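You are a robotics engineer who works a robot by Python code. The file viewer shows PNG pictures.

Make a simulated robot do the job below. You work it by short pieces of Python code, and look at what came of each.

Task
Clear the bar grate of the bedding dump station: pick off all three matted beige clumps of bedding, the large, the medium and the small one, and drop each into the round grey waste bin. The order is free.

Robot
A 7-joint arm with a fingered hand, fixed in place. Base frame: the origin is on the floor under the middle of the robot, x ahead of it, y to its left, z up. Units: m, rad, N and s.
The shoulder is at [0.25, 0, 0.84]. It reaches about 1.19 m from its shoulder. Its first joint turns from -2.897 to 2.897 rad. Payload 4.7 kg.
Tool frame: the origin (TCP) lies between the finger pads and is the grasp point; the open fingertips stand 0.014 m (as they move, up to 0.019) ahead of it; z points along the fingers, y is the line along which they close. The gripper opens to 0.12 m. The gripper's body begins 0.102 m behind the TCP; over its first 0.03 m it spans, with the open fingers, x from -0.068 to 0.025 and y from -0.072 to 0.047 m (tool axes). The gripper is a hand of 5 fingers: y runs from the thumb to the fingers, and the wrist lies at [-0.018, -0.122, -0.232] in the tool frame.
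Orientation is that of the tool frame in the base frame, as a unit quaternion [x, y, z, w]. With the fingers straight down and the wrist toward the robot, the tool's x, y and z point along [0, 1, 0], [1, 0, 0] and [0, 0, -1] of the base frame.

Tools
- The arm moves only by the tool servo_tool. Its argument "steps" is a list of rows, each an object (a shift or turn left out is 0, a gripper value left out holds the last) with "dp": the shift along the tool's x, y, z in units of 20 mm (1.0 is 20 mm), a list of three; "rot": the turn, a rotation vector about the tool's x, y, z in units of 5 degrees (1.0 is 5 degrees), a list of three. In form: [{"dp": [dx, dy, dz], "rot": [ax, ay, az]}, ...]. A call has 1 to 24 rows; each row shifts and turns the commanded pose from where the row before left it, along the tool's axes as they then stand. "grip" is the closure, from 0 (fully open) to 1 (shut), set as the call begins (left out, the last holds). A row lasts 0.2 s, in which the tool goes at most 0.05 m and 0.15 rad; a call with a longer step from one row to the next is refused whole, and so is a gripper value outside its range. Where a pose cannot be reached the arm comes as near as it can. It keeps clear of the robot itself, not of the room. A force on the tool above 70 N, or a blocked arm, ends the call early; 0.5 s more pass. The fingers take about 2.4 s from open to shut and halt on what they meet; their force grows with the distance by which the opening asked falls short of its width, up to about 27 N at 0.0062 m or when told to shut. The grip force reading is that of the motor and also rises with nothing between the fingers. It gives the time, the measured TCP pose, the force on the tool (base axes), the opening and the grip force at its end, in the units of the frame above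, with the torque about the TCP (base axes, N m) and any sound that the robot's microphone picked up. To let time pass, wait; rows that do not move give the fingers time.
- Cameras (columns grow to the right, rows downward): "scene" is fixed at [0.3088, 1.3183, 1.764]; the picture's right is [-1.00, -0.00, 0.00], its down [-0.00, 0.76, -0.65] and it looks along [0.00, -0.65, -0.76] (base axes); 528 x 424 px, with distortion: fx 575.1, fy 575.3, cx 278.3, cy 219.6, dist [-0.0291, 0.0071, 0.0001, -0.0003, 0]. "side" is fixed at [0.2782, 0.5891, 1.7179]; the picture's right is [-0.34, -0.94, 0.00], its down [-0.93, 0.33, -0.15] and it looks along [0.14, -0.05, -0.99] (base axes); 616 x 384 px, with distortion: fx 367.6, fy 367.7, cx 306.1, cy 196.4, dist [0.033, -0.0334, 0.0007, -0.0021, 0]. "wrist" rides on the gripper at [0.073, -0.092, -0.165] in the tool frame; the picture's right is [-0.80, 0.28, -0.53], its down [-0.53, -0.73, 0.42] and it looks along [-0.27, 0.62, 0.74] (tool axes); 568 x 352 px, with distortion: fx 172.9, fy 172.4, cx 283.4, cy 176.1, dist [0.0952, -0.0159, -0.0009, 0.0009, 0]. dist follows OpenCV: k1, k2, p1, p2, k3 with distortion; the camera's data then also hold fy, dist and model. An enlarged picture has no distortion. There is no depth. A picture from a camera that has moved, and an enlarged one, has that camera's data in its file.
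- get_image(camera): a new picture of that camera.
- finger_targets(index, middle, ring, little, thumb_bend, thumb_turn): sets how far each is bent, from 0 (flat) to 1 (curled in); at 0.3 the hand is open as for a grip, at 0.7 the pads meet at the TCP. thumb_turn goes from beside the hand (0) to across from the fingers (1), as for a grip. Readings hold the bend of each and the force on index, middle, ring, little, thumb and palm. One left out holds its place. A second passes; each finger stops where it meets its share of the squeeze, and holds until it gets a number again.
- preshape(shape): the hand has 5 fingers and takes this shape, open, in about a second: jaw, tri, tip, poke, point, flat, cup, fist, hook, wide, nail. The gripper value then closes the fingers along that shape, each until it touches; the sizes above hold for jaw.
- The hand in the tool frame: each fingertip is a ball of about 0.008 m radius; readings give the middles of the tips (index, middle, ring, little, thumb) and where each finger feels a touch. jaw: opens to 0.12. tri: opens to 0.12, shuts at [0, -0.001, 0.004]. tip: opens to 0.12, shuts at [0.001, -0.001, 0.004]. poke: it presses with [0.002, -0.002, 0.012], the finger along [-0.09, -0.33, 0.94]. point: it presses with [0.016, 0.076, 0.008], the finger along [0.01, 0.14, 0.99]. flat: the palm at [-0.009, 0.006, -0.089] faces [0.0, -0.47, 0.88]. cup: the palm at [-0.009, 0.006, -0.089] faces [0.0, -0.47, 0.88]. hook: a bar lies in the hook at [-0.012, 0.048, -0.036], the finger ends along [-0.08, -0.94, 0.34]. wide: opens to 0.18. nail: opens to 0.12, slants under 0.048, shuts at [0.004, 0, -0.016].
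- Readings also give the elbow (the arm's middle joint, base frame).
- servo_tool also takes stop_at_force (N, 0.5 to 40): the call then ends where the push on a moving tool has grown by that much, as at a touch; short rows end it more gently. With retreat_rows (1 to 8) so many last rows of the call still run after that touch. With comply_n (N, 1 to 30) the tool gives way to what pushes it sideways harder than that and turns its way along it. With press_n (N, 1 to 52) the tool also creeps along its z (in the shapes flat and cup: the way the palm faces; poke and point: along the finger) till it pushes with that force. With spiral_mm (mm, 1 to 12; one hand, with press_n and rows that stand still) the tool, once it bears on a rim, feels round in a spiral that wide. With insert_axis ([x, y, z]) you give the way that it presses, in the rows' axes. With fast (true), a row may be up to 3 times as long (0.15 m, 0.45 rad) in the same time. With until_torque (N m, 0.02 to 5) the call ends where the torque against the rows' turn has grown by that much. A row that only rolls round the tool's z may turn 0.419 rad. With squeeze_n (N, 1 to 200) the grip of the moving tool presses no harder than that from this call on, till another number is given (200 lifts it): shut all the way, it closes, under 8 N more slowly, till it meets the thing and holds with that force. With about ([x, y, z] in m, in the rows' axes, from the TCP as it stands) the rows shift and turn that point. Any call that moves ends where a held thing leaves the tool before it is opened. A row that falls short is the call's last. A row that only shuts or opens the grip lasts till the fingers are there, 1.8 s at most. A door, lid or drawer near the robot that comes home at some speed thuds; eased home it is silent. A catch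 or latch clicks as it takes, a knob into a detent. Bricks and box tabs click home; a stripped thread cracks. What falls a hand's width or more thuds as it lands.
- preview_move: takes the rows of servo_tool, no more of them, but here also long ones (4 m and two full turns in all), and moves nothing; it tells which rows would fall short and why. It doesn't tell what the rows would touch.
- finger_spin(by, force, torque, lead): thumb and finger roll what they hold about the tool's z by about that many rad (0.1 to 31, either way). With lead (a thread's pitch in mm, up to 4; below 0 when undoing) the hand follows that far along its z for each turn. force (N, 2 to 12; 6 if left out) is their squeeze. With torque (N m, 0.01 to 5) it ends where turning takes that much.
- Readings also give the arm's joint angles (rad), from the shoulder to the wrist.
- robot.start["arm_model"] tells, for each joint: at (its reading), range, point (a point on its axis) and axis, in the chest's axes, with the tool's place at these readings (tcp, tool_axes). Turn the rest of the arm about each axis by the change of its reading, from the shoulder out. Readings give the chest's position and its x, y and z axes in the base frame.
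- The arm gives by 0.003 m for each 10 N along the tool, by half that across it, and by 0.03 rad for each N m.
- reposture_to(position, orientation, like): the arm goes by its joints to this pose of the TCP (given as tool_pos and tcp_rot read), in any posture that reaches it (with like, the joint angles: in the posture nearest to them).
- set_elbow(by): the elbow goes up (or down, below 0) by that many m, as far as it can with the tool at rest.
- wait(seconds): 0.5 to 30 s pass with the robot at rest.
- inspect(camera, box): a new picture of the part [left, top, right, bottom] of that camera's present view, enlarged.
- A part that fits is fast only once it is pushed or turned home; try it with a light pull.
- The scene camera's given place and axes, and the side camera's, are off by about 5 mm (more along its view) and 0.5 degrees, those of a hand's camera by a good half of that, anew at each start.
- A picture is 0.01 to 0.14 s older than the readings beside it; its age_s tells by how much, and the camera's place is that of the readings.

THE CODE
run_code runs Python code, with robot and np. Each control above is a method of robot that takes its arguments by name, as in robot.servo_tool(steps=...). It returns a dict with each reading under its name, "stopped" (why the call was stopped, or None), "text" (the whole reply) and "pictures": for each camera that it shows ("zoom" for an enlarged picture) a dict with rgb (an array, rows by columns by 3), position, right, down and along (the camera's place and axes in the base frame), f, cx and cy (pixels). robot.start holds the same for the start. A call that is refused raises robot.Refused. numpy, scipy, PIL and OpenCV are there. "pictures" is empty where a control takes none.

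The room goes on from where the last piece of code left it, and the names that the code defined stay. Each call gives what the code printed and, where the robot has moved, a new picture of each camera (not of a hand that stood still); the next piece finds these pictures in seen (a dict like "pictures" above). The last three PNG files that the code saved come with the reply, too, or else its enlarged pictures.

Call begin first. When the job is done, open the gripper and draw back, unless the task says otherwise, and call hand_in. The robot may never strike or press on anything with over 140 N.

Request:
begin()

```text
The code runs in /workdir/runs/start0.
clock: 0.0
tool_pos: [-0.0212, 0.5955, 1.0473]
tcp_rot: [0.707, 0.707, 0.0, -0.001]
wrist_force: [0.2, 0.2, 0.5]
ft_torque: [0.04, 0.0, 0.03]
opening: 0.1197
grasp_force: 0.1
shape: jaw
bend: [0.3, 0.3, 0.3, 0.3, 0.3, 0.97]
finger forces: [0.0, 0.1, 0.1, 0.0, 0.0, 0.1]
fingertips: [[0.0074, 0.0681, 0.004], [-0.0134, 0.069, 0.0051], [-0.0326, 0.0687, -0.0002], [-0.0511, 0.0676, -0.0223], [0.0, -0.0684, 0.0029]]
joint angles: [-2.168, 0.576, -0.185, 1.22, -0.55, 1.881, 2.089]
elbow: [0.1037, 0.2193, 1.2556]
chest position: [0.2487, 0.0005, 0.84]
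chest axes: [[1.0, 0.0004, 0.0], [-0.0004, 1.0, -0.0002], [0.0, 0.0002, 1.0]]
at 0 s; pictures: scene, wrist, side
```

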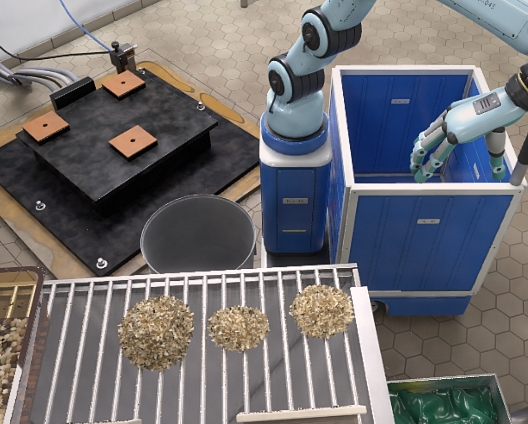

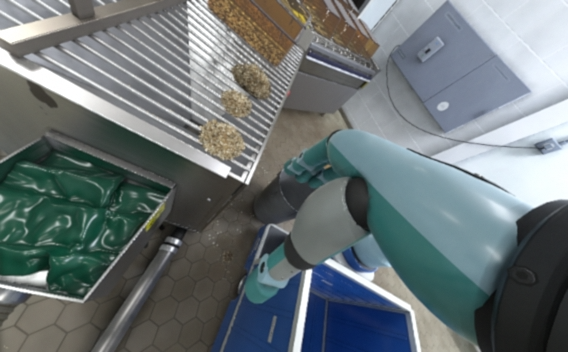

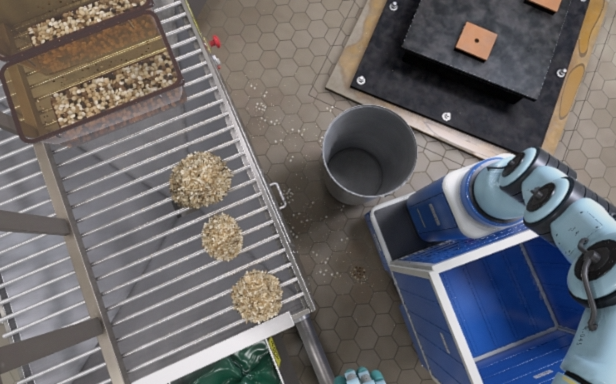

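```python
from PIL import Image
import cv2
print(robot.start.keys())
for k,v in robot.start['pictures'].items():
    print(k,{a:b for a,b in v.items() if a!='rgb'})
print(robot.start['arm_model'])
z1=robot.inspect(camera='scene',box=[100,260,380,400])
z2=robot.inspect(camera='side',box=[140,130,320,340])
z3=robot.inspect(camera='wrist',box=[170,40,310,180])
for z in (z1,z2,z3):
    print({a:b for a,b in z['pictures']['zoom'].items() if a!='rgb'}, z['pictures']['zoom']['rgb'].shape)
```

```text
dict_keys(['stopped', 'text', 'clock', 'tool_pos', 'tcp_rot', 'wrist_force', 'ft_torque', 'opening', 'grasp_force', 'shape', 'bend', 'finger forces', 'fingertips', 'joint angles', 'elbow', 'chest position', 'chest axes', 'pictures', 'arm_model'])
scene {'position': array([0.3088, 1.3183, 1.764 ]), 'right': array([-1.    , -0.0021,  0.    ]), 'down': array([-0.0016,  0.7592, -0.6508]), 'along': array([ 0.0013, -0.6508, -0.7592]), 'f': 575.1, 'cx': 278.3, 'cy': 219.6, 'fy': 575.3, 'dist': array([-0.0291,  0.0071,  0.0001, -0.0003,  0.    ]), 'model': 'radial', 'age_s': 0.03}
wrist {'position': array([-0.1122,  0.6701,  1.211 ]), 'right': array([ 0.2782, -0.8045,  0.5249]), 'down': array([-0.7336, -0.5307, -0.4244]), 'along': array([ 0.6199, -0.267 , -0.7378]), 'f': 172.9, 'cx': 283.4, 'cy': 176.1, 'fy': 172.4, 'dist': array([ 0.0952, -0.0159, -0.0009,  0.0009,  0.    ]), 'model': 'radial', 'age_s': 0.044}
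side {'position': array([0.2782, 0.5891, 1.7179]), 'right': array([-0.3385, -0.941 ,  0.    ]), 'down': array([-0.9309,  0.3349, -0.146 ]), 'along': array([ 0.1374, -0.0494, -0.9893]), 'f': 367.6, 'cx': 306.1, 'cy': 196.4, 'fy': 367.7, 'dist': array([ 0.033 , -0.0334,  0.0007, -0.0021,  0.    ]), 'model': 'radial', 'age_s': 0.046}
{'at': [-2.1677, 0.57578, -0.18588, 1.22033, -0.5503, 1.88199, 2.08968], 'range': [[-2.86234, 2.86234], [-1.46608, 2.05949], [-0.45379, 1.65806], [0.03491, 2.56563], [-2.86234, 2.86234], [-2.00713, 2.00713], [-3.00197, 3.00197]], 'point': [[0.0, -0.0001, -0.1599], [0.0, -0.0001, 0.0001], [-0.0747, 0.1096, 0.2046], [-0.1489, 0.2187, 0.4139], [-0.2275, 0.3345, 0.451], [-0.3927, 0.5775, 0.4394], [-0.3506, 0.5775, 0.3835]], 'axis': [[0.0, 0.0002, -1.0], [-0.8271, -0.5621, -0.0001], [-0.8271, -0.5621, -0.0001], [-0.8271, -0.5621, -0.0001], [-0.5617, 0.8264, -0.0393], [-0.6933, -0.4961, -0.5227], [0.6018, 0.0004, -0.7987]], 'slides': [False, False, False, False, False, False, False], 'tcp': [-0.2702, 0.5954, 0.2071], 'tool_axes': [[-0.0004, 1.0, 0.0002], [1.0, 0.0004, 0.0], [0.0, 0.0002, -1.0]]}
{'position': array([0.3088, 1.3183, 1.764 ]), 'right': array([-1.    , -0.0021,  0.    ]), 'down': array([-0.0016,  0.7592, -0.6508]), 'along': array([ 0.0013, -0.6508, -0.7592]), 'f': 1079.7, 'cx': 336.3, 'cy': 4.4, 'age_s': 0.03} (425, 528, 3)
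{'position': array([0.2782, 0.5891, 1.7179]), 'right': array([-0.3385, -0.941 ,  0.    ]), 'down': array([-0.9309,  0.3349, -0.146 ]), 'along': array([ 0.1374, -0.0494, -0.9893]), 'f': 676.4, 'cx': 446.6, 'cy': 122.1, 'age_s': 0.046} (385, 616, 3)
{'position': array([-0.1122,  0.6701,  1.211 ]), 'right': array([ 0.2782, -0.8045,  0.5249]), 'down': array([-0.7336, -0.5307, -0.4244]), 'along': array([ 0.6199, -0.267 , -0.7378]), 'f': 454.2, 'cx': 393.2, 'cy': 340.6, 'age_s': 0.044} (351, 568, 3)
at 0 s; pictures: 002_zoom.png, 003_zoom.png, 004_zoom.png
```

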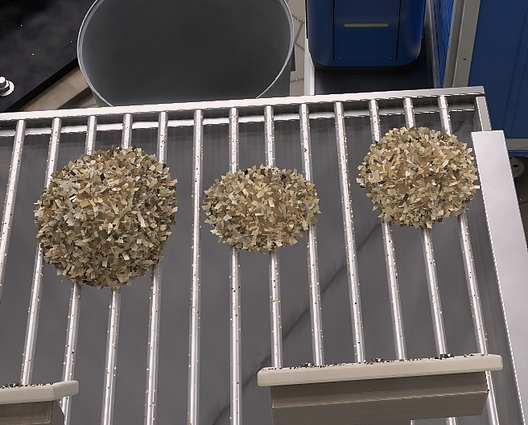

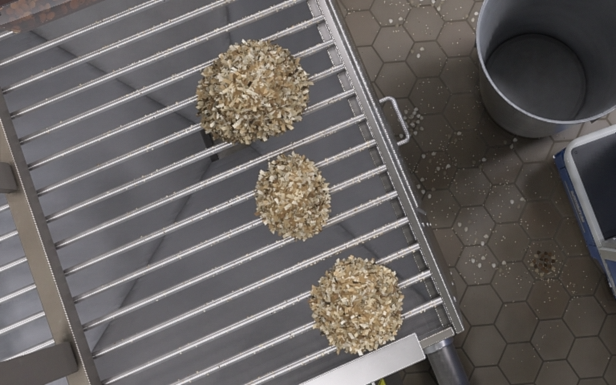

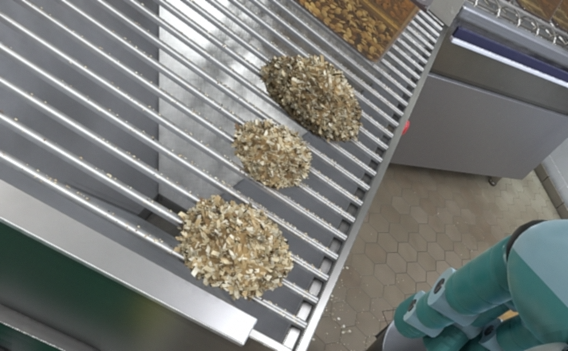

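```python
from scipy.spatial.transform import Rotation as Rot
np.set_printoptions(precision=4,suppress=True)
def ray(c,u,v):
    if 'dist' in c and c['dist'] is not None:
        K=np.array([[c['f'],0,c['cx']],[0,c.get('fy',c['f']),c['cy']],[0,0,1]])
        x,y=cv2.undistortPoints(np.array([[[u,v]]],float),K,np.array(c['dist'],float))[0,0]
    else:
        x=(u-c['cx'])/c['f'];y=(v-c['cy'])/c['f']
    d=c['along']+x*c['right']+y*c['down']
    return np.array(c['position']),d/np.linalg.norm(d)
def tri(*rays):
    A=np.zeros((3,3));b=np.zeros(3)
    for o,d in rays:
        M=np.eye(3)-np.outer(d,d);A+=M;b+=M@o
    p=np.linalg.solve(A,b)
    return p,[round(float(np.linalg.norm(np.cross(p-o,d))),4) for o,d in rays]
def onz(c,u,v,z):
    o,d=ray(c,u,v);return o+d*(z-o[2])/d[2]
def proj(c,p):
    q=np.array(p)-c['position'];x,y,z=q@c['right'],q@c['down'],q@c['along']
    if 'dist' in c:
        K=np.array([[c['f'],0,c['cx']],[0,c.get('fy',c['f']),c['cy']],[0,0,1]])
        return cv2.projectPoints(np.array([[x,y,z]]),np.zeros(3),np.zeros(3),K,np.array(c['dist'],float))[0][0,0]
    return np.array([c['cx']+c['f']*x/z,c['cy']+c['f']*y/z])
Z1,Z2,Z3=[z['pictures']['zoom'] for z in (z1,z2,z3)]
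for n,a,b,c in [('L',(106,218),(253,92),(311,97)),('S',(261,209),(293,196),(272,153)),('M',(417,177),(357,305),(234,246))]:
    print(n,tri(ray(Z1,*a),ray(Z2,*b),ray(Z3,*c)),tri(ray(Z1,*a),ray(Z2,*b)))
print('corner',tri(ray(Z1,484,88),ray(Z2,463,331)))
print('flat', tri(ray(Z1,504,131),ray(Z2,424,358),ray(Z3,243,344)))
print('flat', tri(ray(Z1,473,132),ray(Z2,415,334),ray(Z3,256,319)))
S=robot.start['pictures']
print('bin',tri(ray(S['scene'],198,237),ray(S['side'],369,151)))
zs={}
zs['L1']=robot.inspect(camera='scene',box=[105,285,205,385])['pictures']['zoom']
zs['S1']=robot.inspect(camera='scene',box=[190,280,290,380])['pictures']['zoom']
zs['M1']=robot.inspect(camera='scene',box=[275,255,385,355])['pictures']['zoom']
```

```text
L (array([0.5371, 0.7794, 0.804 ]), [0.0035, 0.0025, 0.0011]) (array([0.537 , 0.7793, 0.8061]), [0.0029, 0.0029])
S (array([0.3827, 0.7688, 0.8035]), [0.0035, 0.0037, 0.0023]) (array([0.3826, 0.7705, 0.8097]), [0.0027, 0.0027])
M (array([0.2207, 0.7327, 0.8044]), [0.0068, 0.0055, 0.0029]) (array([0.2223, 0.7348, 0.813 ]), [0.0052, 0.0052])
corner (array([0.1434, 0.6165, 0.8054]), [0.0048, 0.0048])
flat (array([0.1258, 0.6712, 0.7993]), [0.0053, 0.0059, 0.0042])
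flat (array([0.1588, 0.673 , 0.7995]), [0.0057, 0.0054, 0.0034])
bin (array([0.5397, 0.2592, 0.4477]), [0.0072, 0.0072])
at 0 s; pictures: 005_zoom.png, 006_zoom.png, 007_zoom.png
```

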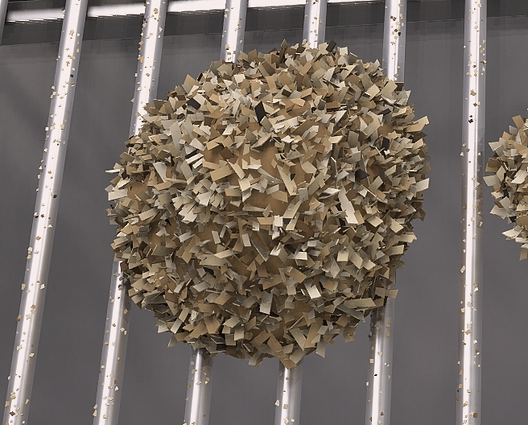

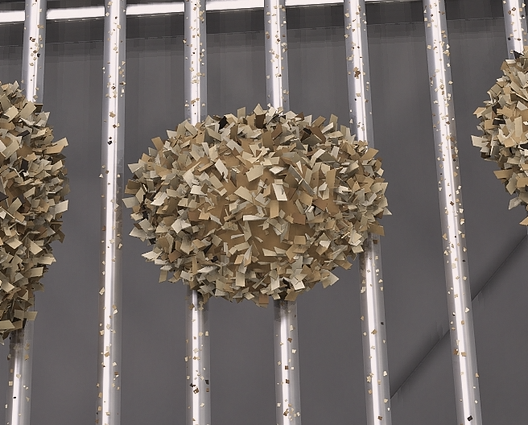

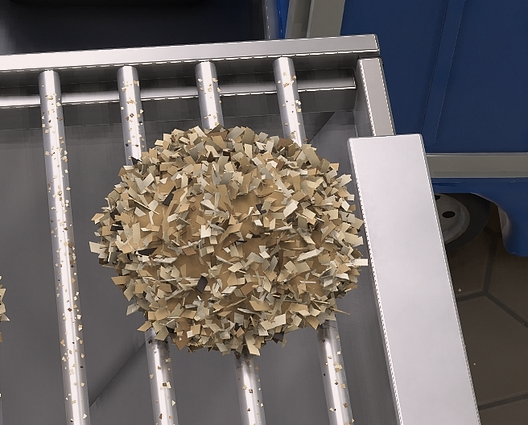

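```python
def rect(c,z,x0,x1,y0,y1,res=0.001):
    xs=np.arange(x0,x1,res);ys=np.arange(y1,y0,-res)
    X,Y=np.meshgrid(xs,ys)
    P=np.stack([X,Y,np.full_like(X,z)],-1)-c['position']
    x,y,w=P@c['right'],P@c['down'],P@c['along']
    x=x/w;y=y/w
    if 'dist' in c:
        k1,k2,p1,p2,k3=c['dist'];r2=x*x+y*y;k=1+k1*r2+k2*r2**2+k3*r2**3
        x,y=x*k+2*p1*x*y+p2*(r2+2*x*x),y*k+p1*(r2+2*y*y)+2*p2*x*y
    u=c['cx']+c['f']*x;v=c['cy']+c.get('fy',c['f'])*y
    u[w<0]=-10
    im=cv2.remap(np.ascontiguousarray(c['rgb']),u.astype('f4'),v.astype('f4'),cv2.INTER_CUBIC)
    for gx in np.arange(np.ceil(x0*10)/10,x1,0.1):
        px=int(round((gx-x0)/res));cv2.line(im,(px,0),(px,im.shape[0]),(0,255,0),1);cv2.putText(im,'%.1f'%gx,(px+2,12),0,0.4,(255,0,0))
    for gy in np.arange(np.ceil(y0*10)/10,y1,0.1):
        py=int(round((y1-gy)/res));cv2.line(im,(0,py),(im.shape[1],py),(0,255,0),1);cv2.putText(im,'%.1f'%gy,(2,py-2),0,0.4,(255,0,0))
    return im
Image.fromarray(np.vstack([rect(S['side'],0.79,-0.05,0.95,0.55,1.15),rect(S['scene'],0.79,-0.05,0.95,0.55,1.15)])).save('a.png')
Image.fromarray(S['wrist']['rgb']).resize((1420,880),Image.BICUBIC).save('b.png')
Image.fromarray(S['side']['rgb']).resize((1232,768),Image.BICUBIC).save('c.png')
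```

```text
at 0 s; pictures: a.png, b.png, c.png
```

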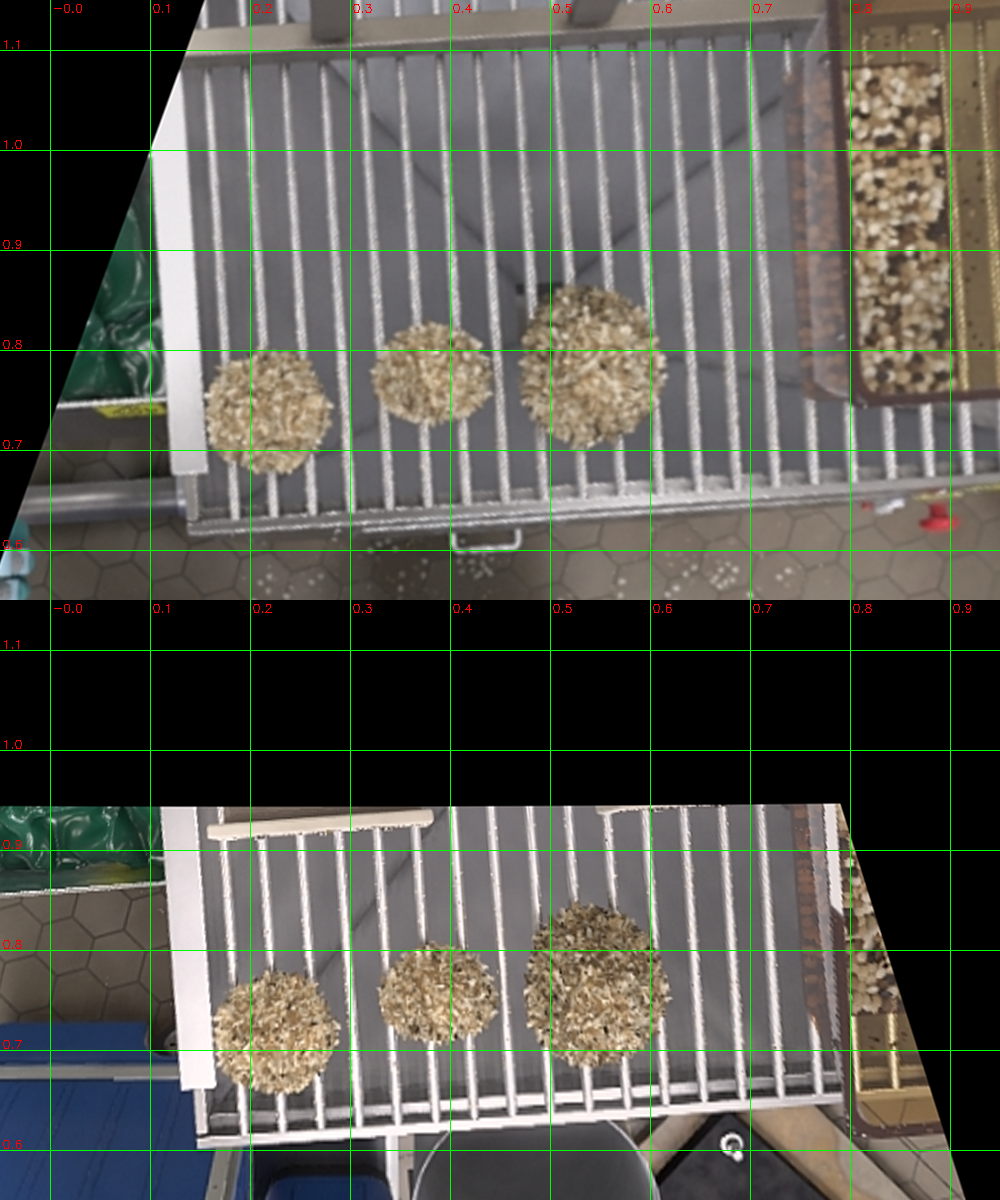

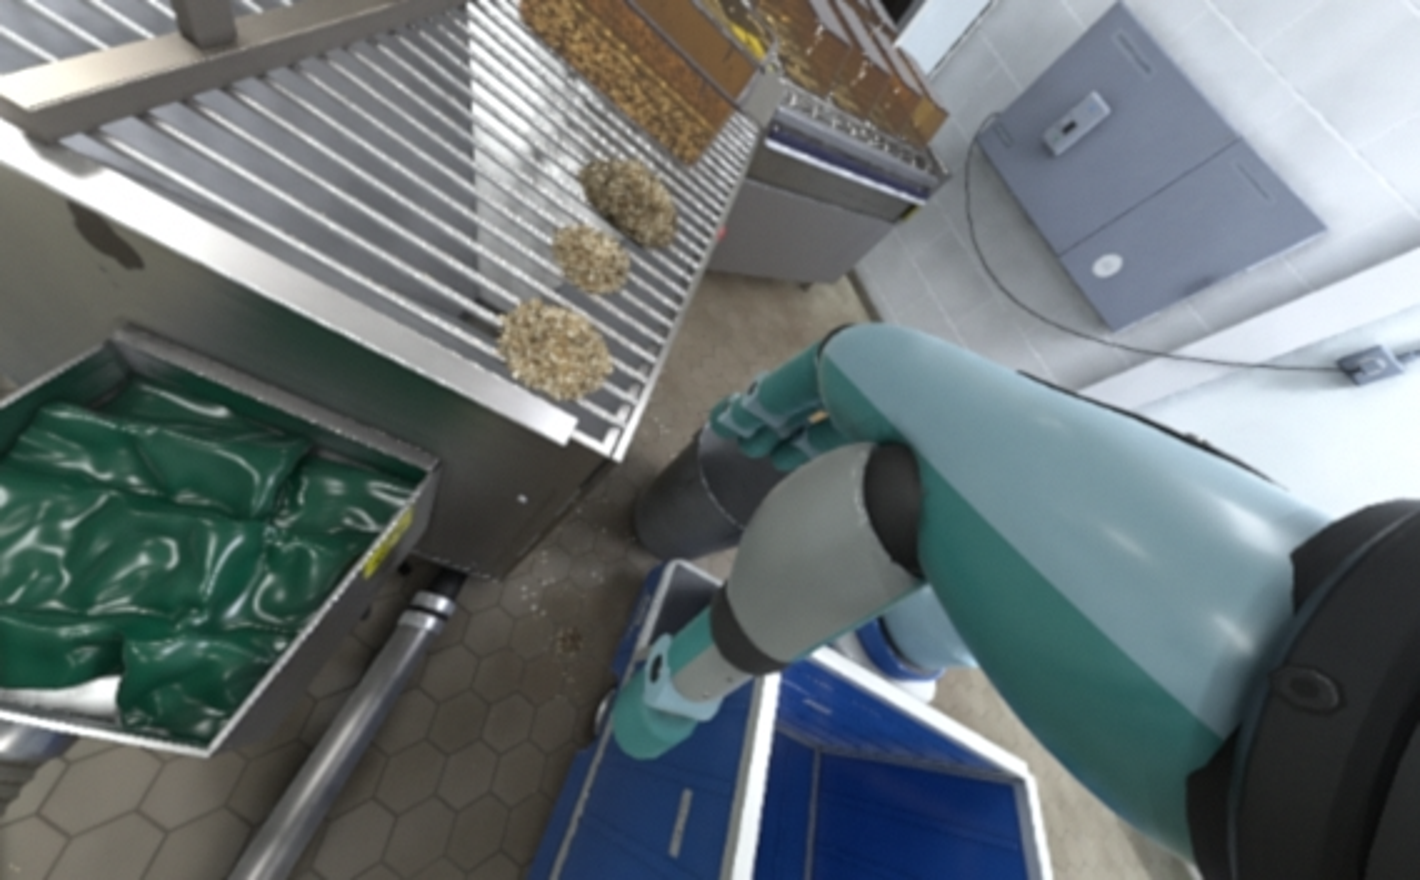

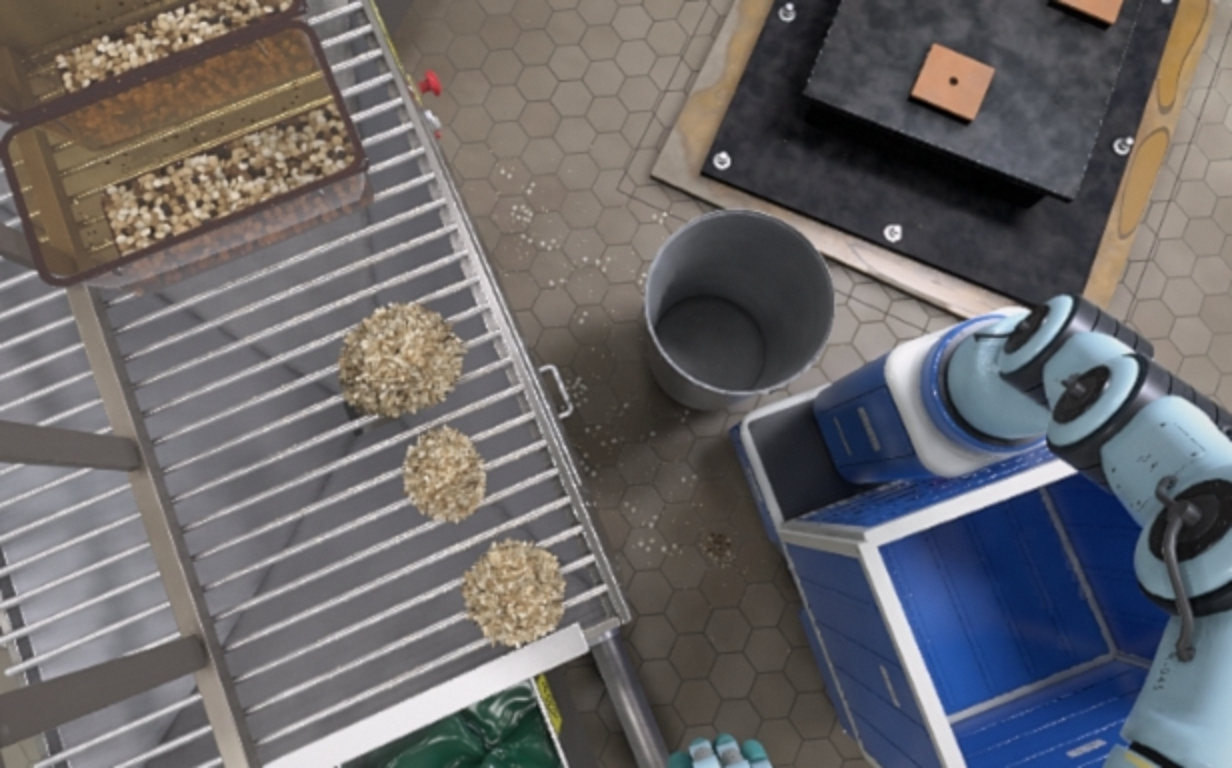

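```python
last=robot.start
def pose(r=None):
    r=r or last
    return np.array(r['tool_pos'],float),Rot.from_quat(r['tcp_rot'])
def Rdown(yaw_deg,tilt=0,roll=0):
    # yaw: heading of tool y in base; tilt about tool x ; roll about tool y
    a=np.radians(yaw_deg);y=np.array([np.cos(a),np.sin(a),0]);z=np.array([0,0,-1.]);x=np.cross(y,z)
    return Rot.from_matrix(np.stack([x,y,z],1))*Rot.from_rotvec([np.radians(tilt),0,0])*Rot.from_rotvec([0,np.radians(roll),0])
def rows_to(p0,R0,p1,R1,step=0.03,astep=0.1,ease=True):
    p1=np.array(p1,float);rv=(R0.inv()*R1).as_rotvec()
    n=int(max(1,np.ceil(np.linalg.norm(p1-p0)/step),np.ceil(np.linalg.norm(rv)/astep)))
    if ease and n>=3:
        w=np.array([0.35,0.7]+[1]*(n-2)+[0.7,0.35]);w=w/w.sum()
    else: w=np.ones(n)/n
    rows=[];s=0
    for wi in w:
        Ri=R0*Rot.from_rotvec(rv*s)
        rows.append({'dp':(Ri.inv().apply((p1-p0)*wi)/0.02).tolist(),'rot':(np.degrees(rv*wi)/5).tolist()})
        s+=wi
    return rows
def show(r):
    print({k:r[k] for k in ('stopped','clock','tool_pos','tcp_rot','wrist_force','opening','grasp_force','finger forces','bend','joint angles','elbow') if k in r})
def go(p,R=None,step=0.03,astep=0.1,quiet=False,**kw):
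    global last
    p0,R0=pose()
    if R is None:R=R0
    rows=rows_to(p0,R0,p,R,step,astep)
    for i in range(0,len(rows),24):
        last=robot.servo_tool(steps=rows[i:i+24],**kw)
        if last['stopped']:print('STOP',last['stopped']);break
    if not quiet:show(last)
    return last
def prev(wps,step=0.05,astep=0.15):
    p0,R0=pose();rows=[]
    for p,R in wps:
        rows+=rows_to(p0,R0,p,R,1,3,False);p0,R0=np.array(p,float),R
    print(robot.preview_move(steps=rows)['text'])
RG=Rdown(93)
prev([([0.38,0.72,1.05],RG),([0.38,0.77,0.8],RG),([0.38,0.77,1.0],RG),([0.54,0.3,1.0],RG),([0.54,0.27,0.55],RG)])
prev([([0.38,0.72,1.05],RG),([0.38,0.77,0.8],RG),([0.38,0.77,1.0],RG),([0.54,0.3,1.0],Rdown(45)),([0.54,0.27,0.55],Rdown(45))])
prev([([0.38,0.72,1.05],RG),([0.38,0.77,0.8],RG),([0.38,0.77,1.0],RG),([0.54,0.3,1.0],Rdown(0)),([0.54,0.27,0.55],Rdown(0))])
# bin rim
zb=robot.inspect(camera='side',box=[305,90,435,220])['pictures']['zoom']
zb2=robot.inspect(camera='scene',box=[130,180,270,290])['pictures']['zoom']
```

```text
every row is in reach
fingertips at the last pose, as now bent (base frame): [[0.531, 0.337, 0.547], [0.551, 0.338, 0.546], [0.571, 0.34, 0.551], [0.589, 0.339, 0.573], [0.545, 0.201, 0.548]]
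every row is in reach
fingertips at the last pose, as now bent (base frame): [[0.585, 0.323, 0.547], [0.599, 0.309, 0.546], [0.614, 0.295, 0.551], [0.625, 0.281, 0.573], [0.493, 0.221, 0.548]]
every row is in reach
fingertips at the last pose, as now bent (base frame): [[0.61, 0.277, 0.547], [0.61, 0.257, 0.546], [0.611, 0.237, 0.551], [0.609, 0.219, 0.573], [0.473, 0.27, 0.548]]
at 0 s; pictures: scene, wrist, side, 011_zoom.png, 012_zoom.png
```

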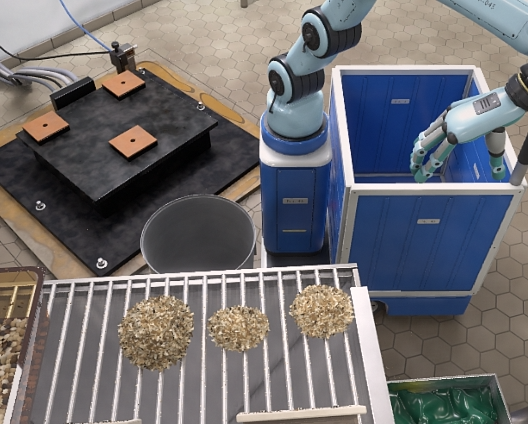

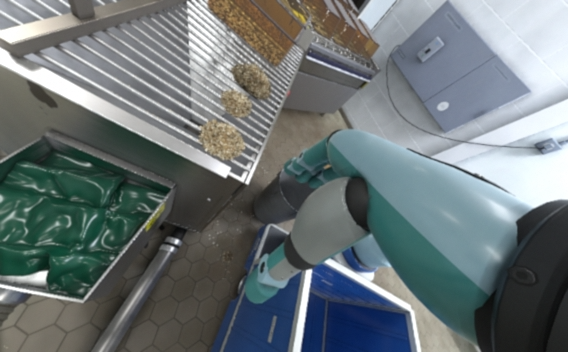

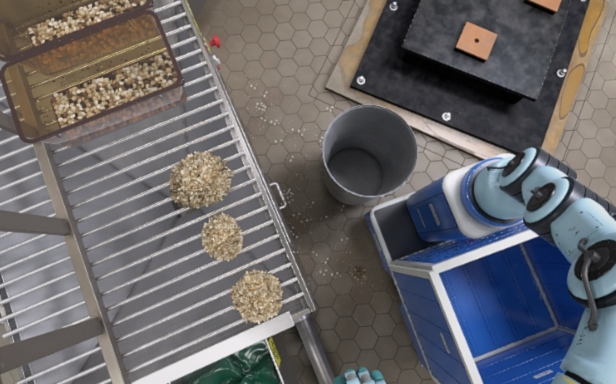

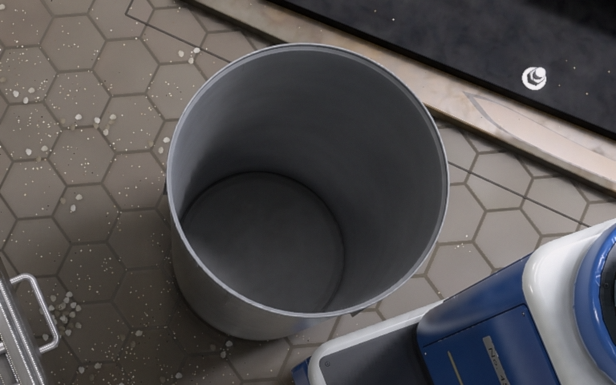

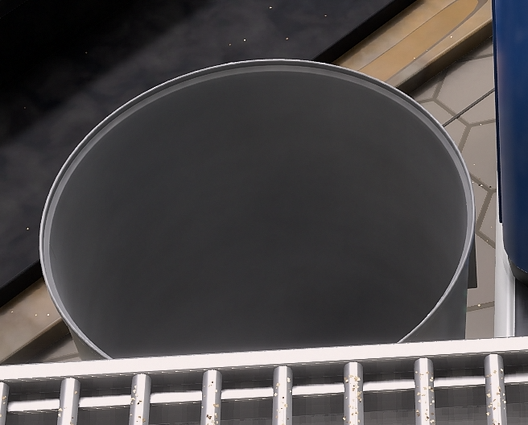

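```python
from scipy.optimize import least_squares
A=[(168,175),(300,44),(449,180),(320,316),(200,88),(405,82),(412,268),(215,274)]
B=[(40,245),(275,60),(475,215),(100,130),(420,107),(105,356),(402,341)]
def res(q):
    o=[]
    for c,P in ((zb,A),(zb2,B)):
        for u,v in P:
            p=onz(c,u,v,q[2]);o.append(np.hypot(p[0]-q[0],p[1]-q[1])-q[3])
    return o
f=least_squares(res,[0.54,0.26,0.45,0.16]);print(f.x,np.abs(f.fun).max())
BIN=f.x
go([0.38,0.72,1.02],RG)
```

```text
[0.5415 0.2531 0.4442 0.168 ] 0.0070431092833848075
{'stopped': None, 'clock': 4.3, 'tool_pos': [0.3816, 0.7203, 1.0179], 'tcp_rot': [-0.028, 1.0, -0.001, -0.001], 'wrist_force': [-0.6, -0.1, 0.6], 'opening': 0.1196, 'grasp_force': 0.0, 'finger forces': [0.0, 0.0, 0.0, 0.0, 0.1, 0.0], 'bend': [0.3, 0.3, 0.3, 0.3, 0.3, 0.97], 'joint angles': [-1.314, 0.347, -0.084, 1.504, 0.267, 0.773, -0.445], 'elbow': [0.2958, 0.184, 1.2933]}
at 4 s; pictures: scene, wrist, side
```

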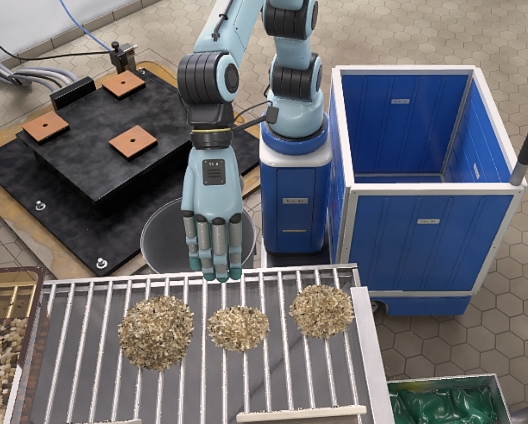

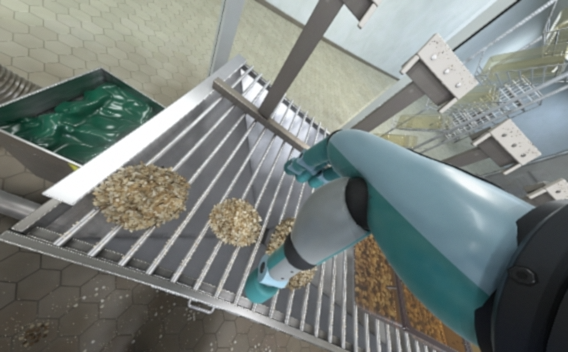

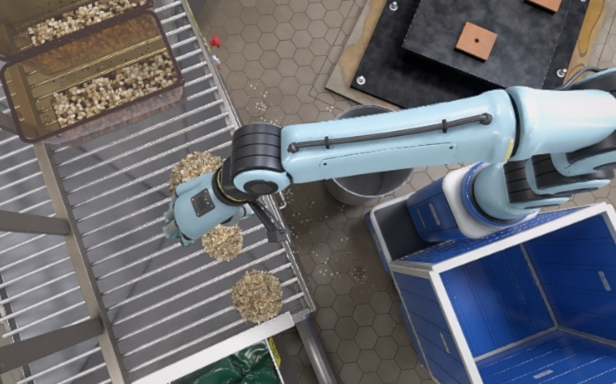

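```python
def zoom(cam,box):
    return robot.inspect(camera=cam,box=[int(b) for b in box])['pictures']['zoom']
W1=zoom('wrist',[80,140,280,265])
go([0.52,0.53,1.0],RG)
go([0.52,0.50,0.84],RG)
c=last['pictures']['wrist']
for p in ([0.537,0.779,0.804],[0.383,0.769,0.804],[0.221,0.733,0.804]):print(proj(c,p))
```

```text
{'stopped': None, 'clock': 6.8, 'tool_pos': [0.5186, 0.5314, 1.0027], 'tcp_rot': [-0.025, 1.0, 0.0, 0.001], 'wrist_force': [0.8, 0.2, 0.4], 'opening': 0.1196, 'grasp_force': 0.1, 'finger forces': [0.1, 0.0, 0.0, 0.1, 0.0, 0.0], 'bend': [0.3, 0.3, 0.3, 0.3, 0.3, 0.97], 'joint angles': [-0.949, 0.073, -0.007, 1.808, 0.541, 0.808, -0.958], 'elbow': [0.2916, 0.0634, 1.3212]}
{'stopped': None, 'clock': 8.9, 'tool_pos': [0.5203, 0.4977, 0.8402], 'tcp_rot': [-0.025, 1.0, 0.0, 0.001], 'wrist_force': [-0.3, -0.1, -0.6], 'opening': 0.1196, 'grasp_force': 0.0, 'finger forces': [0.0, 0.0, 0.0, 0.1, 0.1, 0.1], 'bend': [0.3, 0.3, 0.3, 0.3, 0.3, 0.97], 'joint angles': [-0.908, 0.11, 0.087, 2.059, 0.869, 0.538, -1.398], 'elbow': [0.3186, 0.0941, 1.314]}
Traceback (most recent call last):
  File "code6", line 7, in <module>
    c=last['pictures']['wrist']
      ~~~~~~~~~~~~~~~~^^^^^^^^^
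KeyError: 'wrist'
at 9 s; pictures: scene, wrist, side, 016_zoom.png
```

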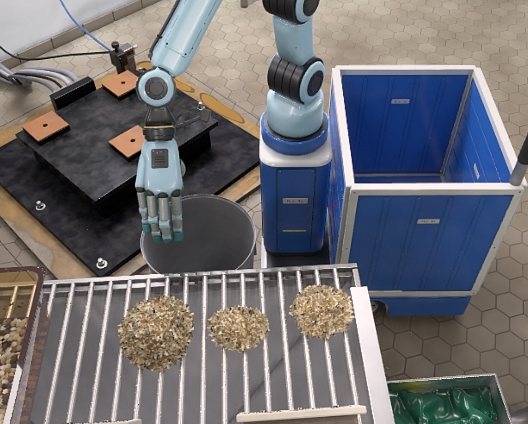

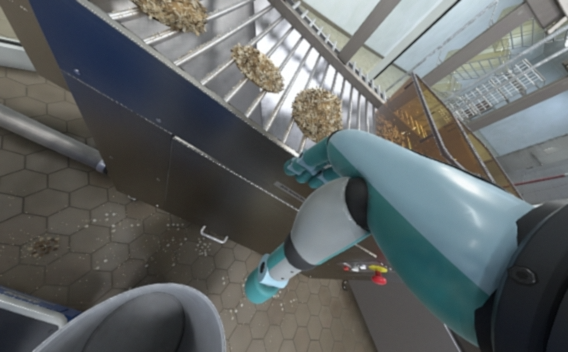

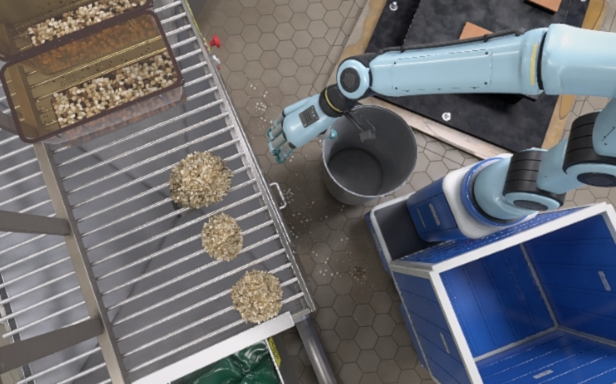

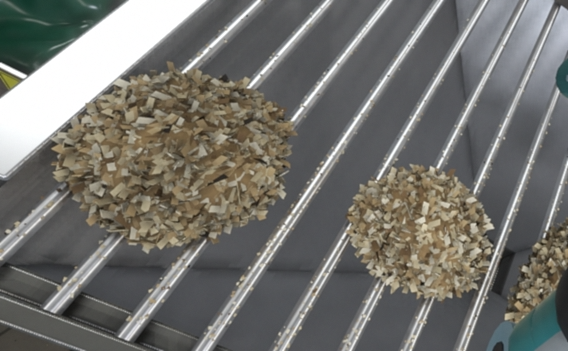

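```python
P2=seen
W2=zoom('wrist',[215,30,355,150])
W3=zoom('wrist',[110,0,300,110])
for w in (W1,W2,W3):print({a:b for a,b in w.items() if a!='rgb'})
```

```text
{'position': array([0.3153, 0.6239, 1.1823]), 'right': array([0.7884, 0.3246, 0.5225]), 'down': array([ 0.5706, -0.7033, -0.424 ]), 'along': array([ 0.2299,  0.6324, -0.7398]), 'f': 492.2, 'cx': 555.0, 'cy': 102.6, 'age_s': 0.034}
{'position': array([0.4506, 0.4026, 1.0035]), 'right': array([0.7886, 0.3204, 0.5249]), 'down': array([ 0.568 , -0.7065, -0.4222]), 'along': array([ 0.2356,  0.631 , -0.7391]), 'f': 537.1, 'cx': 279.4, 'cy': 430.7, 'age_s': 0.051}
{'position': array([0.4506, 0.4026, 1.0035]), 'right': array([0.7886, 0.3204, 0.5249]), 'down': array([ 0.568 , -0.7065, -0.4222]), 'along': array([ 0.2356,  0.631 , -0.7391]), 'f': 553.8, 'cx': 515.6, 'cy': 530.3, 'age_s': 0.051}
at 9 s; pictures: 020_zoom.png, 021_zoom.png
```

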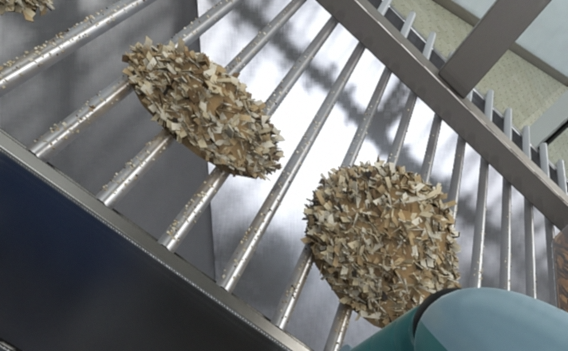

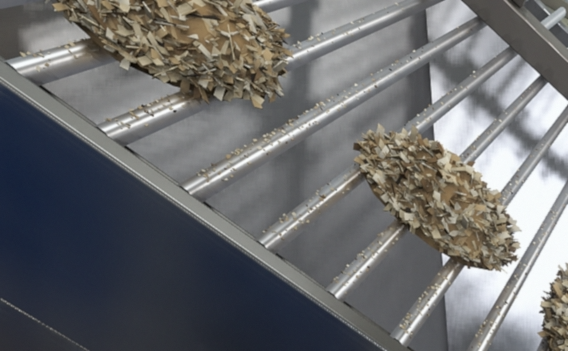

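```python
from scipy import ndimage as ndi
def mask_at(c,p):
    im=cv2.GaussianBlur(c['rgb'].astype('f4'),(0,0),1.5)
    m=((im[...,0]-im[...,2])/(im.sum(-1)/3+10))>0.12
    m=ndi.binary_fill_holes(ndi.binary_closing(m,iterations=3));m=ndi.binary_opening(m,iterations=4)
    l,n=ndi.label(m);u,v=proj(c,p)
    u=int(np.clip(u,0,m.shape[1]-1));v=int(np.clip(v,0,m.shape[0]-1))
    return (l==l[v,u])&m
def contour(m):
    cs,_=cv2.findContours(m.astype('u1'),cv2.RETR_EXTERNAL,cv2.CHAIN_APPROX_NONE)
    c=max(cs,key=len)[:,0];h,w=m.shape
    c=c[(c[:,0]>5)&(c[:,1]>5)&(c[:,0]<w-6)&(c[:,1]<h-6)]
    return c[::max(1,len(c)//60)]
def fit(cams,p0):
    Rs=[]
    for i,c in enumerate(cams):
        for u,v in contour(mask_at(c,p0)):Rs.append((*ray(c,u,v),i))
    O=np.array([r[0] for r in Rs]);D=np.array([r[1] for r in Rs]);I=np.array([r[2] for r in Rs])
    fixed=[i for i,c in enumerate(cams) if c['position'][2]>1.6]
    def res(q):
        R=Rot.from_euler('z',q[6]).as_matrix();O2=O.copy();reg=[]
        for k,i in enumerate(fixed):
            s=q[7+2*k:9+2*k];O2[I==i]+=s[0]*cams[i]['right']+s[1]*cams[i]['down'];reg+=list(s*0.5)
        o=(O2-q[:3])@R/q[3:6];d=D@R/q[3:6];d/=np.linalg.norm(d,axis=1)[:,None]
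        n=o-(o*d).sum(1)[:,None]*d;r=np.linalg.norm(n,axis=1)
        return np.r_[(r-1)/np.linalg.norm(n/r[:,None]/q[3:6],axis=1),reg]
    f=least_squares(res,list(p0)+[0.06,0.05,0.025,0]+[0,0]*len(fixed),loss='soft_l1',f_scale=0.002)
    return f.x,np.std(f.fun)
for n,cams,p in (('S',[Z1,Z2,Z3,W1,W2],[0.383,0.769,0.804]),('M',[Z1,Z2,Z3,W1,W3],[0.221,0.733,0.804]),('L',[Z1,Z2,Z3,W2],[0.537,0.779,0.804])):
    print(n,fit(cams,p))
for a,b,c in (((304,104),(36,152),(193,350)),((269,106),(103,201),None),((234,108),(165,246),None),((199,110),(224,289),None)):
    print(tri(ray(Z1,*a),ray(W2,*b)))
print(tri(ray(W1,52,310),ray(W3,22,72)),tri(ray(W1,124,340),ray(W3,105,133)))
```

```text
S (array([ 0.3788,  0.764 ,  0.8053,  0.0584,  0.0488,  0.0121,  0.0219,
        0.007 , -0.0012,  0.008 , -0.0018]), np.float64(0.002108662818842985))
M (array([ 0.2183,  0.7276,  0.8056,  0.06  ,  0.061 ,  0.0162, -0.7374,
        0.0071,  0.0001,  0.0073, -0.0038]), np.float64(0.0023132080609704715))
L (array([ 0.5302,  0.7744,  0.8127,  0.0685,  0.0778,  0.0336, -0.0178,
        0.0081, -0.003 ,  0.005 ,  0.    ]), np.float64(0.0042567296271782094))
(array([0.342 , 0.6328, 0.7991]), [0.0036, 0.0036])
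(array([0.3798, 0.6354, 0.7984]), [0.0039, 0.0039])
(array([0.4175, 0.6382, 0.7977]), [0.0042, 0.0042])
(array([0.4557, 0.641 , 0.7969]), [0.0038, 0.0038])
(array([0.2266, 0.625 , 0.7985]), [0.0001, 0.0001]) (array([0.264 , 0.6259, 0.7991]), [0.0008, 0.0008])
at 9 s; pictures: none, as the robot has not moved
```

```python
Rv=Rdown(93,-35)
prev([([0.6,0.49,0.82],Rv)])
Rv2=Rdown(80,-40)
prev([([0.6,0.49,0.80],Rv2)])
```

```text
every row is in reach
fingertips at the last pose, as now bent (base frame): [[0.59, 0.548, 0.855], [0.61, 0.549, 0.854], [0.63, 0.548, 0.859], [0.649, 0.535, 0.876], [0.603, 0.435, 0.777]]
every row is in reach
fingertips at the last pose, as now bent (base frame): [[0.603, 0.545, 0.84], [0.622, 0.542, 0.839], [0.642, 0.536, 0.844], [0.657, 0.518, 0.859], [0.591, 0.44, 0.753]]
at 9 s; pictures: scene, wrist, side
```

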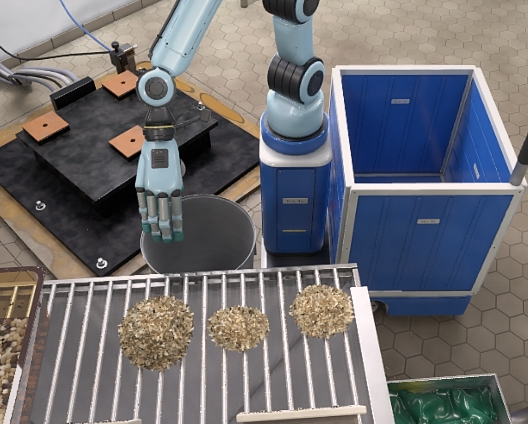

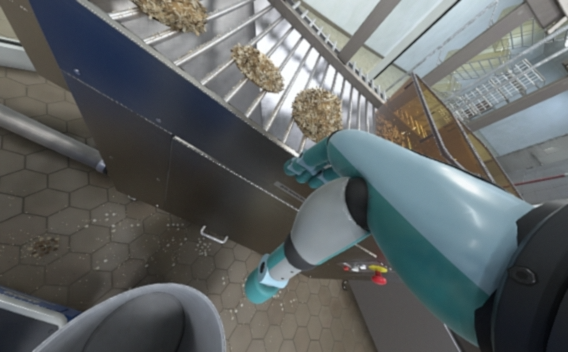

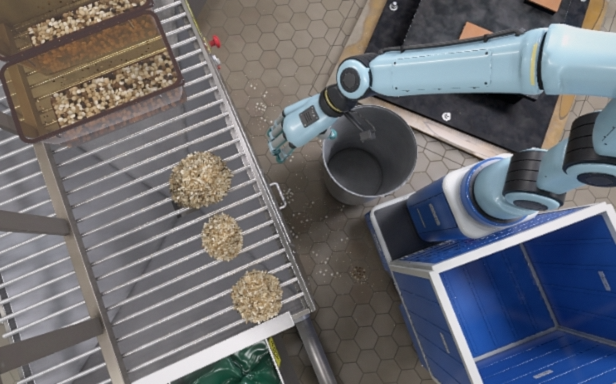

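```python
go([0.6,0.49,0.79],Rv2,step=0.02,astep=0.07)
c=robot.get_image(camera='wrist')['pictures']['wrist']
CL={'S':[0.379,0.764,0.805],'M':[0.218,0.728,0.806],'L':[0.530,0.774,0.813]}
WP={}
for n,p in CL.items():
    u,v=proj(c,p);print(n,u,v)
    WP[n]=zoom('wrist',[max(0,u-47),max(0,v-35),u+47,v+35])
```

```text
{'stopped': None, 'clock': 11.8, 'tool_pos': [0.5995, 0.4913, 0.7897], 'tcp_rot': [0.082, 0.936, 0.34, 0.028], 'wrist_force': [-0.5, 0.4, 0.1], 'opening': 0.1196, 'grasp_force': 0.1, 'finger forces': [0.1, 0.0, 0.0, 0.1, 0.1, 0.0], 'bend': [0.3, 0.3, 0.3, 0.3, 0.3, 0.97], 'joint angles': [-0.649, 0.005, 0.618, 2.054, 2.251, 1.021, -2.773], 'elbow': [0.391, 0.1076, 1.2575]}
S 159.22133763846895 81.24839685420726
M 2.5415057408216626 -19.378449760392584
L 234.93878776409733 126.76146833695665
at 12 s; pictures: scene, wrist, side, 027_zoom.png, 028_zoom.png, 029_zoom.png
```

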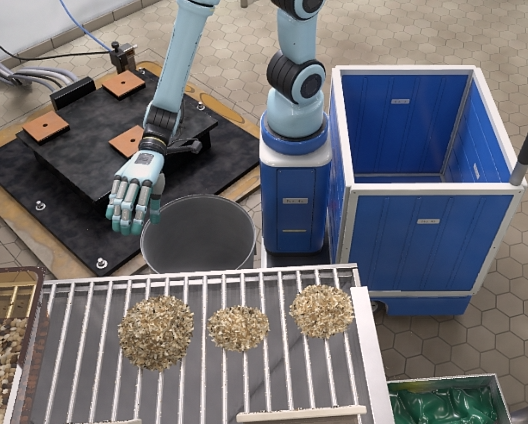

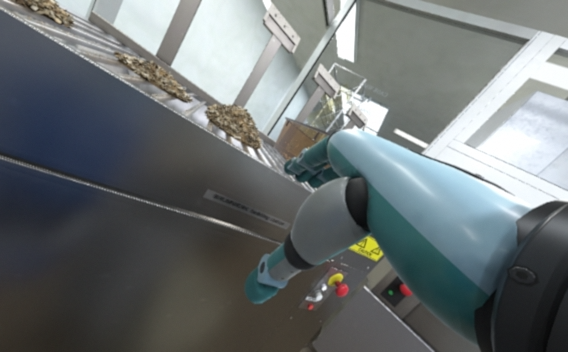

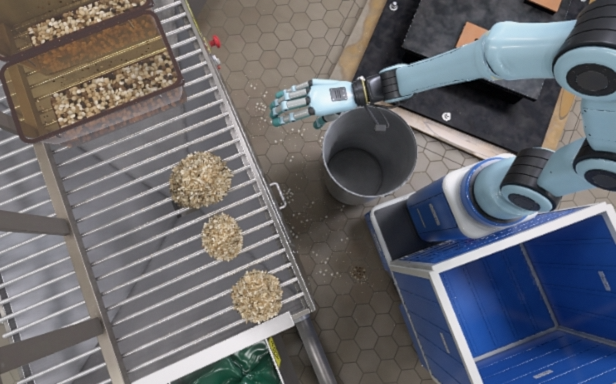

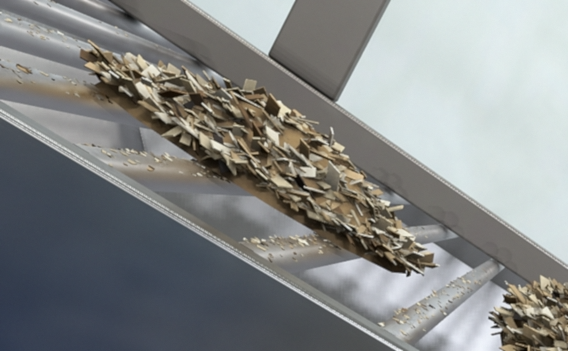

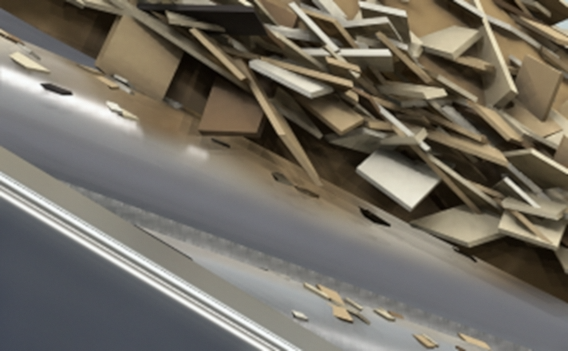

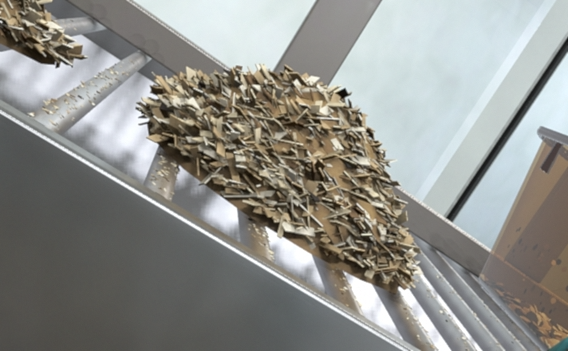

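```python
def plane_view(c,p,ex,ey,w,h,res=0.0002):
    a=np.arange(-w/2,w/2,res);b=np.arange(h/2,-h/2,-res);A_,B_=np.meshgrid(a,b)
    P=np.array(p)+A_[...,None]*ex+B_[...,None]*ey-c['position']
    x,y,ww=P@c['right'],P@c['down'],P@c['along']
    im=cv2.remap(np.ascontiguousarray(c['rgb']),(c['cx']+c['f']*x/ww).astype('f4'),(c['cy']+c['f']*y/ww).astype('f4'),cv2.INTER_CUBIC)
    for k in range(-20,21):
        py=int(round((h/2-k*0.01)/res));px=int(round((w/2+k*0.01)/res))
        cv2.line(im,(0,py),(25,py),(0,255,0),1);cv2.line(im,(im.shape[1]-25,py),(im.shape[1],py),(0,255,0),1);cv2.putText(im,'%.3f'%(p[2]+k*0.01),(27,py+4),0,0.4,(255,0,0))
        cv2.line(im,(px,0),(px,15 if k else 40),(0,255,0),1)
    return im
ims=[]
for n in 'SL':
    c=WP[n];p=np.array(CL[n]);p[2]=0.82;d=p-c['position'];print(d);d[2]=0;d/=np.linalg.norm(d)
    ims.append(plane_view(c,p,np.array([d[1],-d[0],0]),np.array([0,0,1.]),0.2,0.1))
Image.fromarray(np.vstack(ims)).save('a.png')
```

```text
[-0.1184  0.4346 -0.0366]
[ 0.0326  0.4446 -0.0366]
at 12 s; pictures: a.png
```

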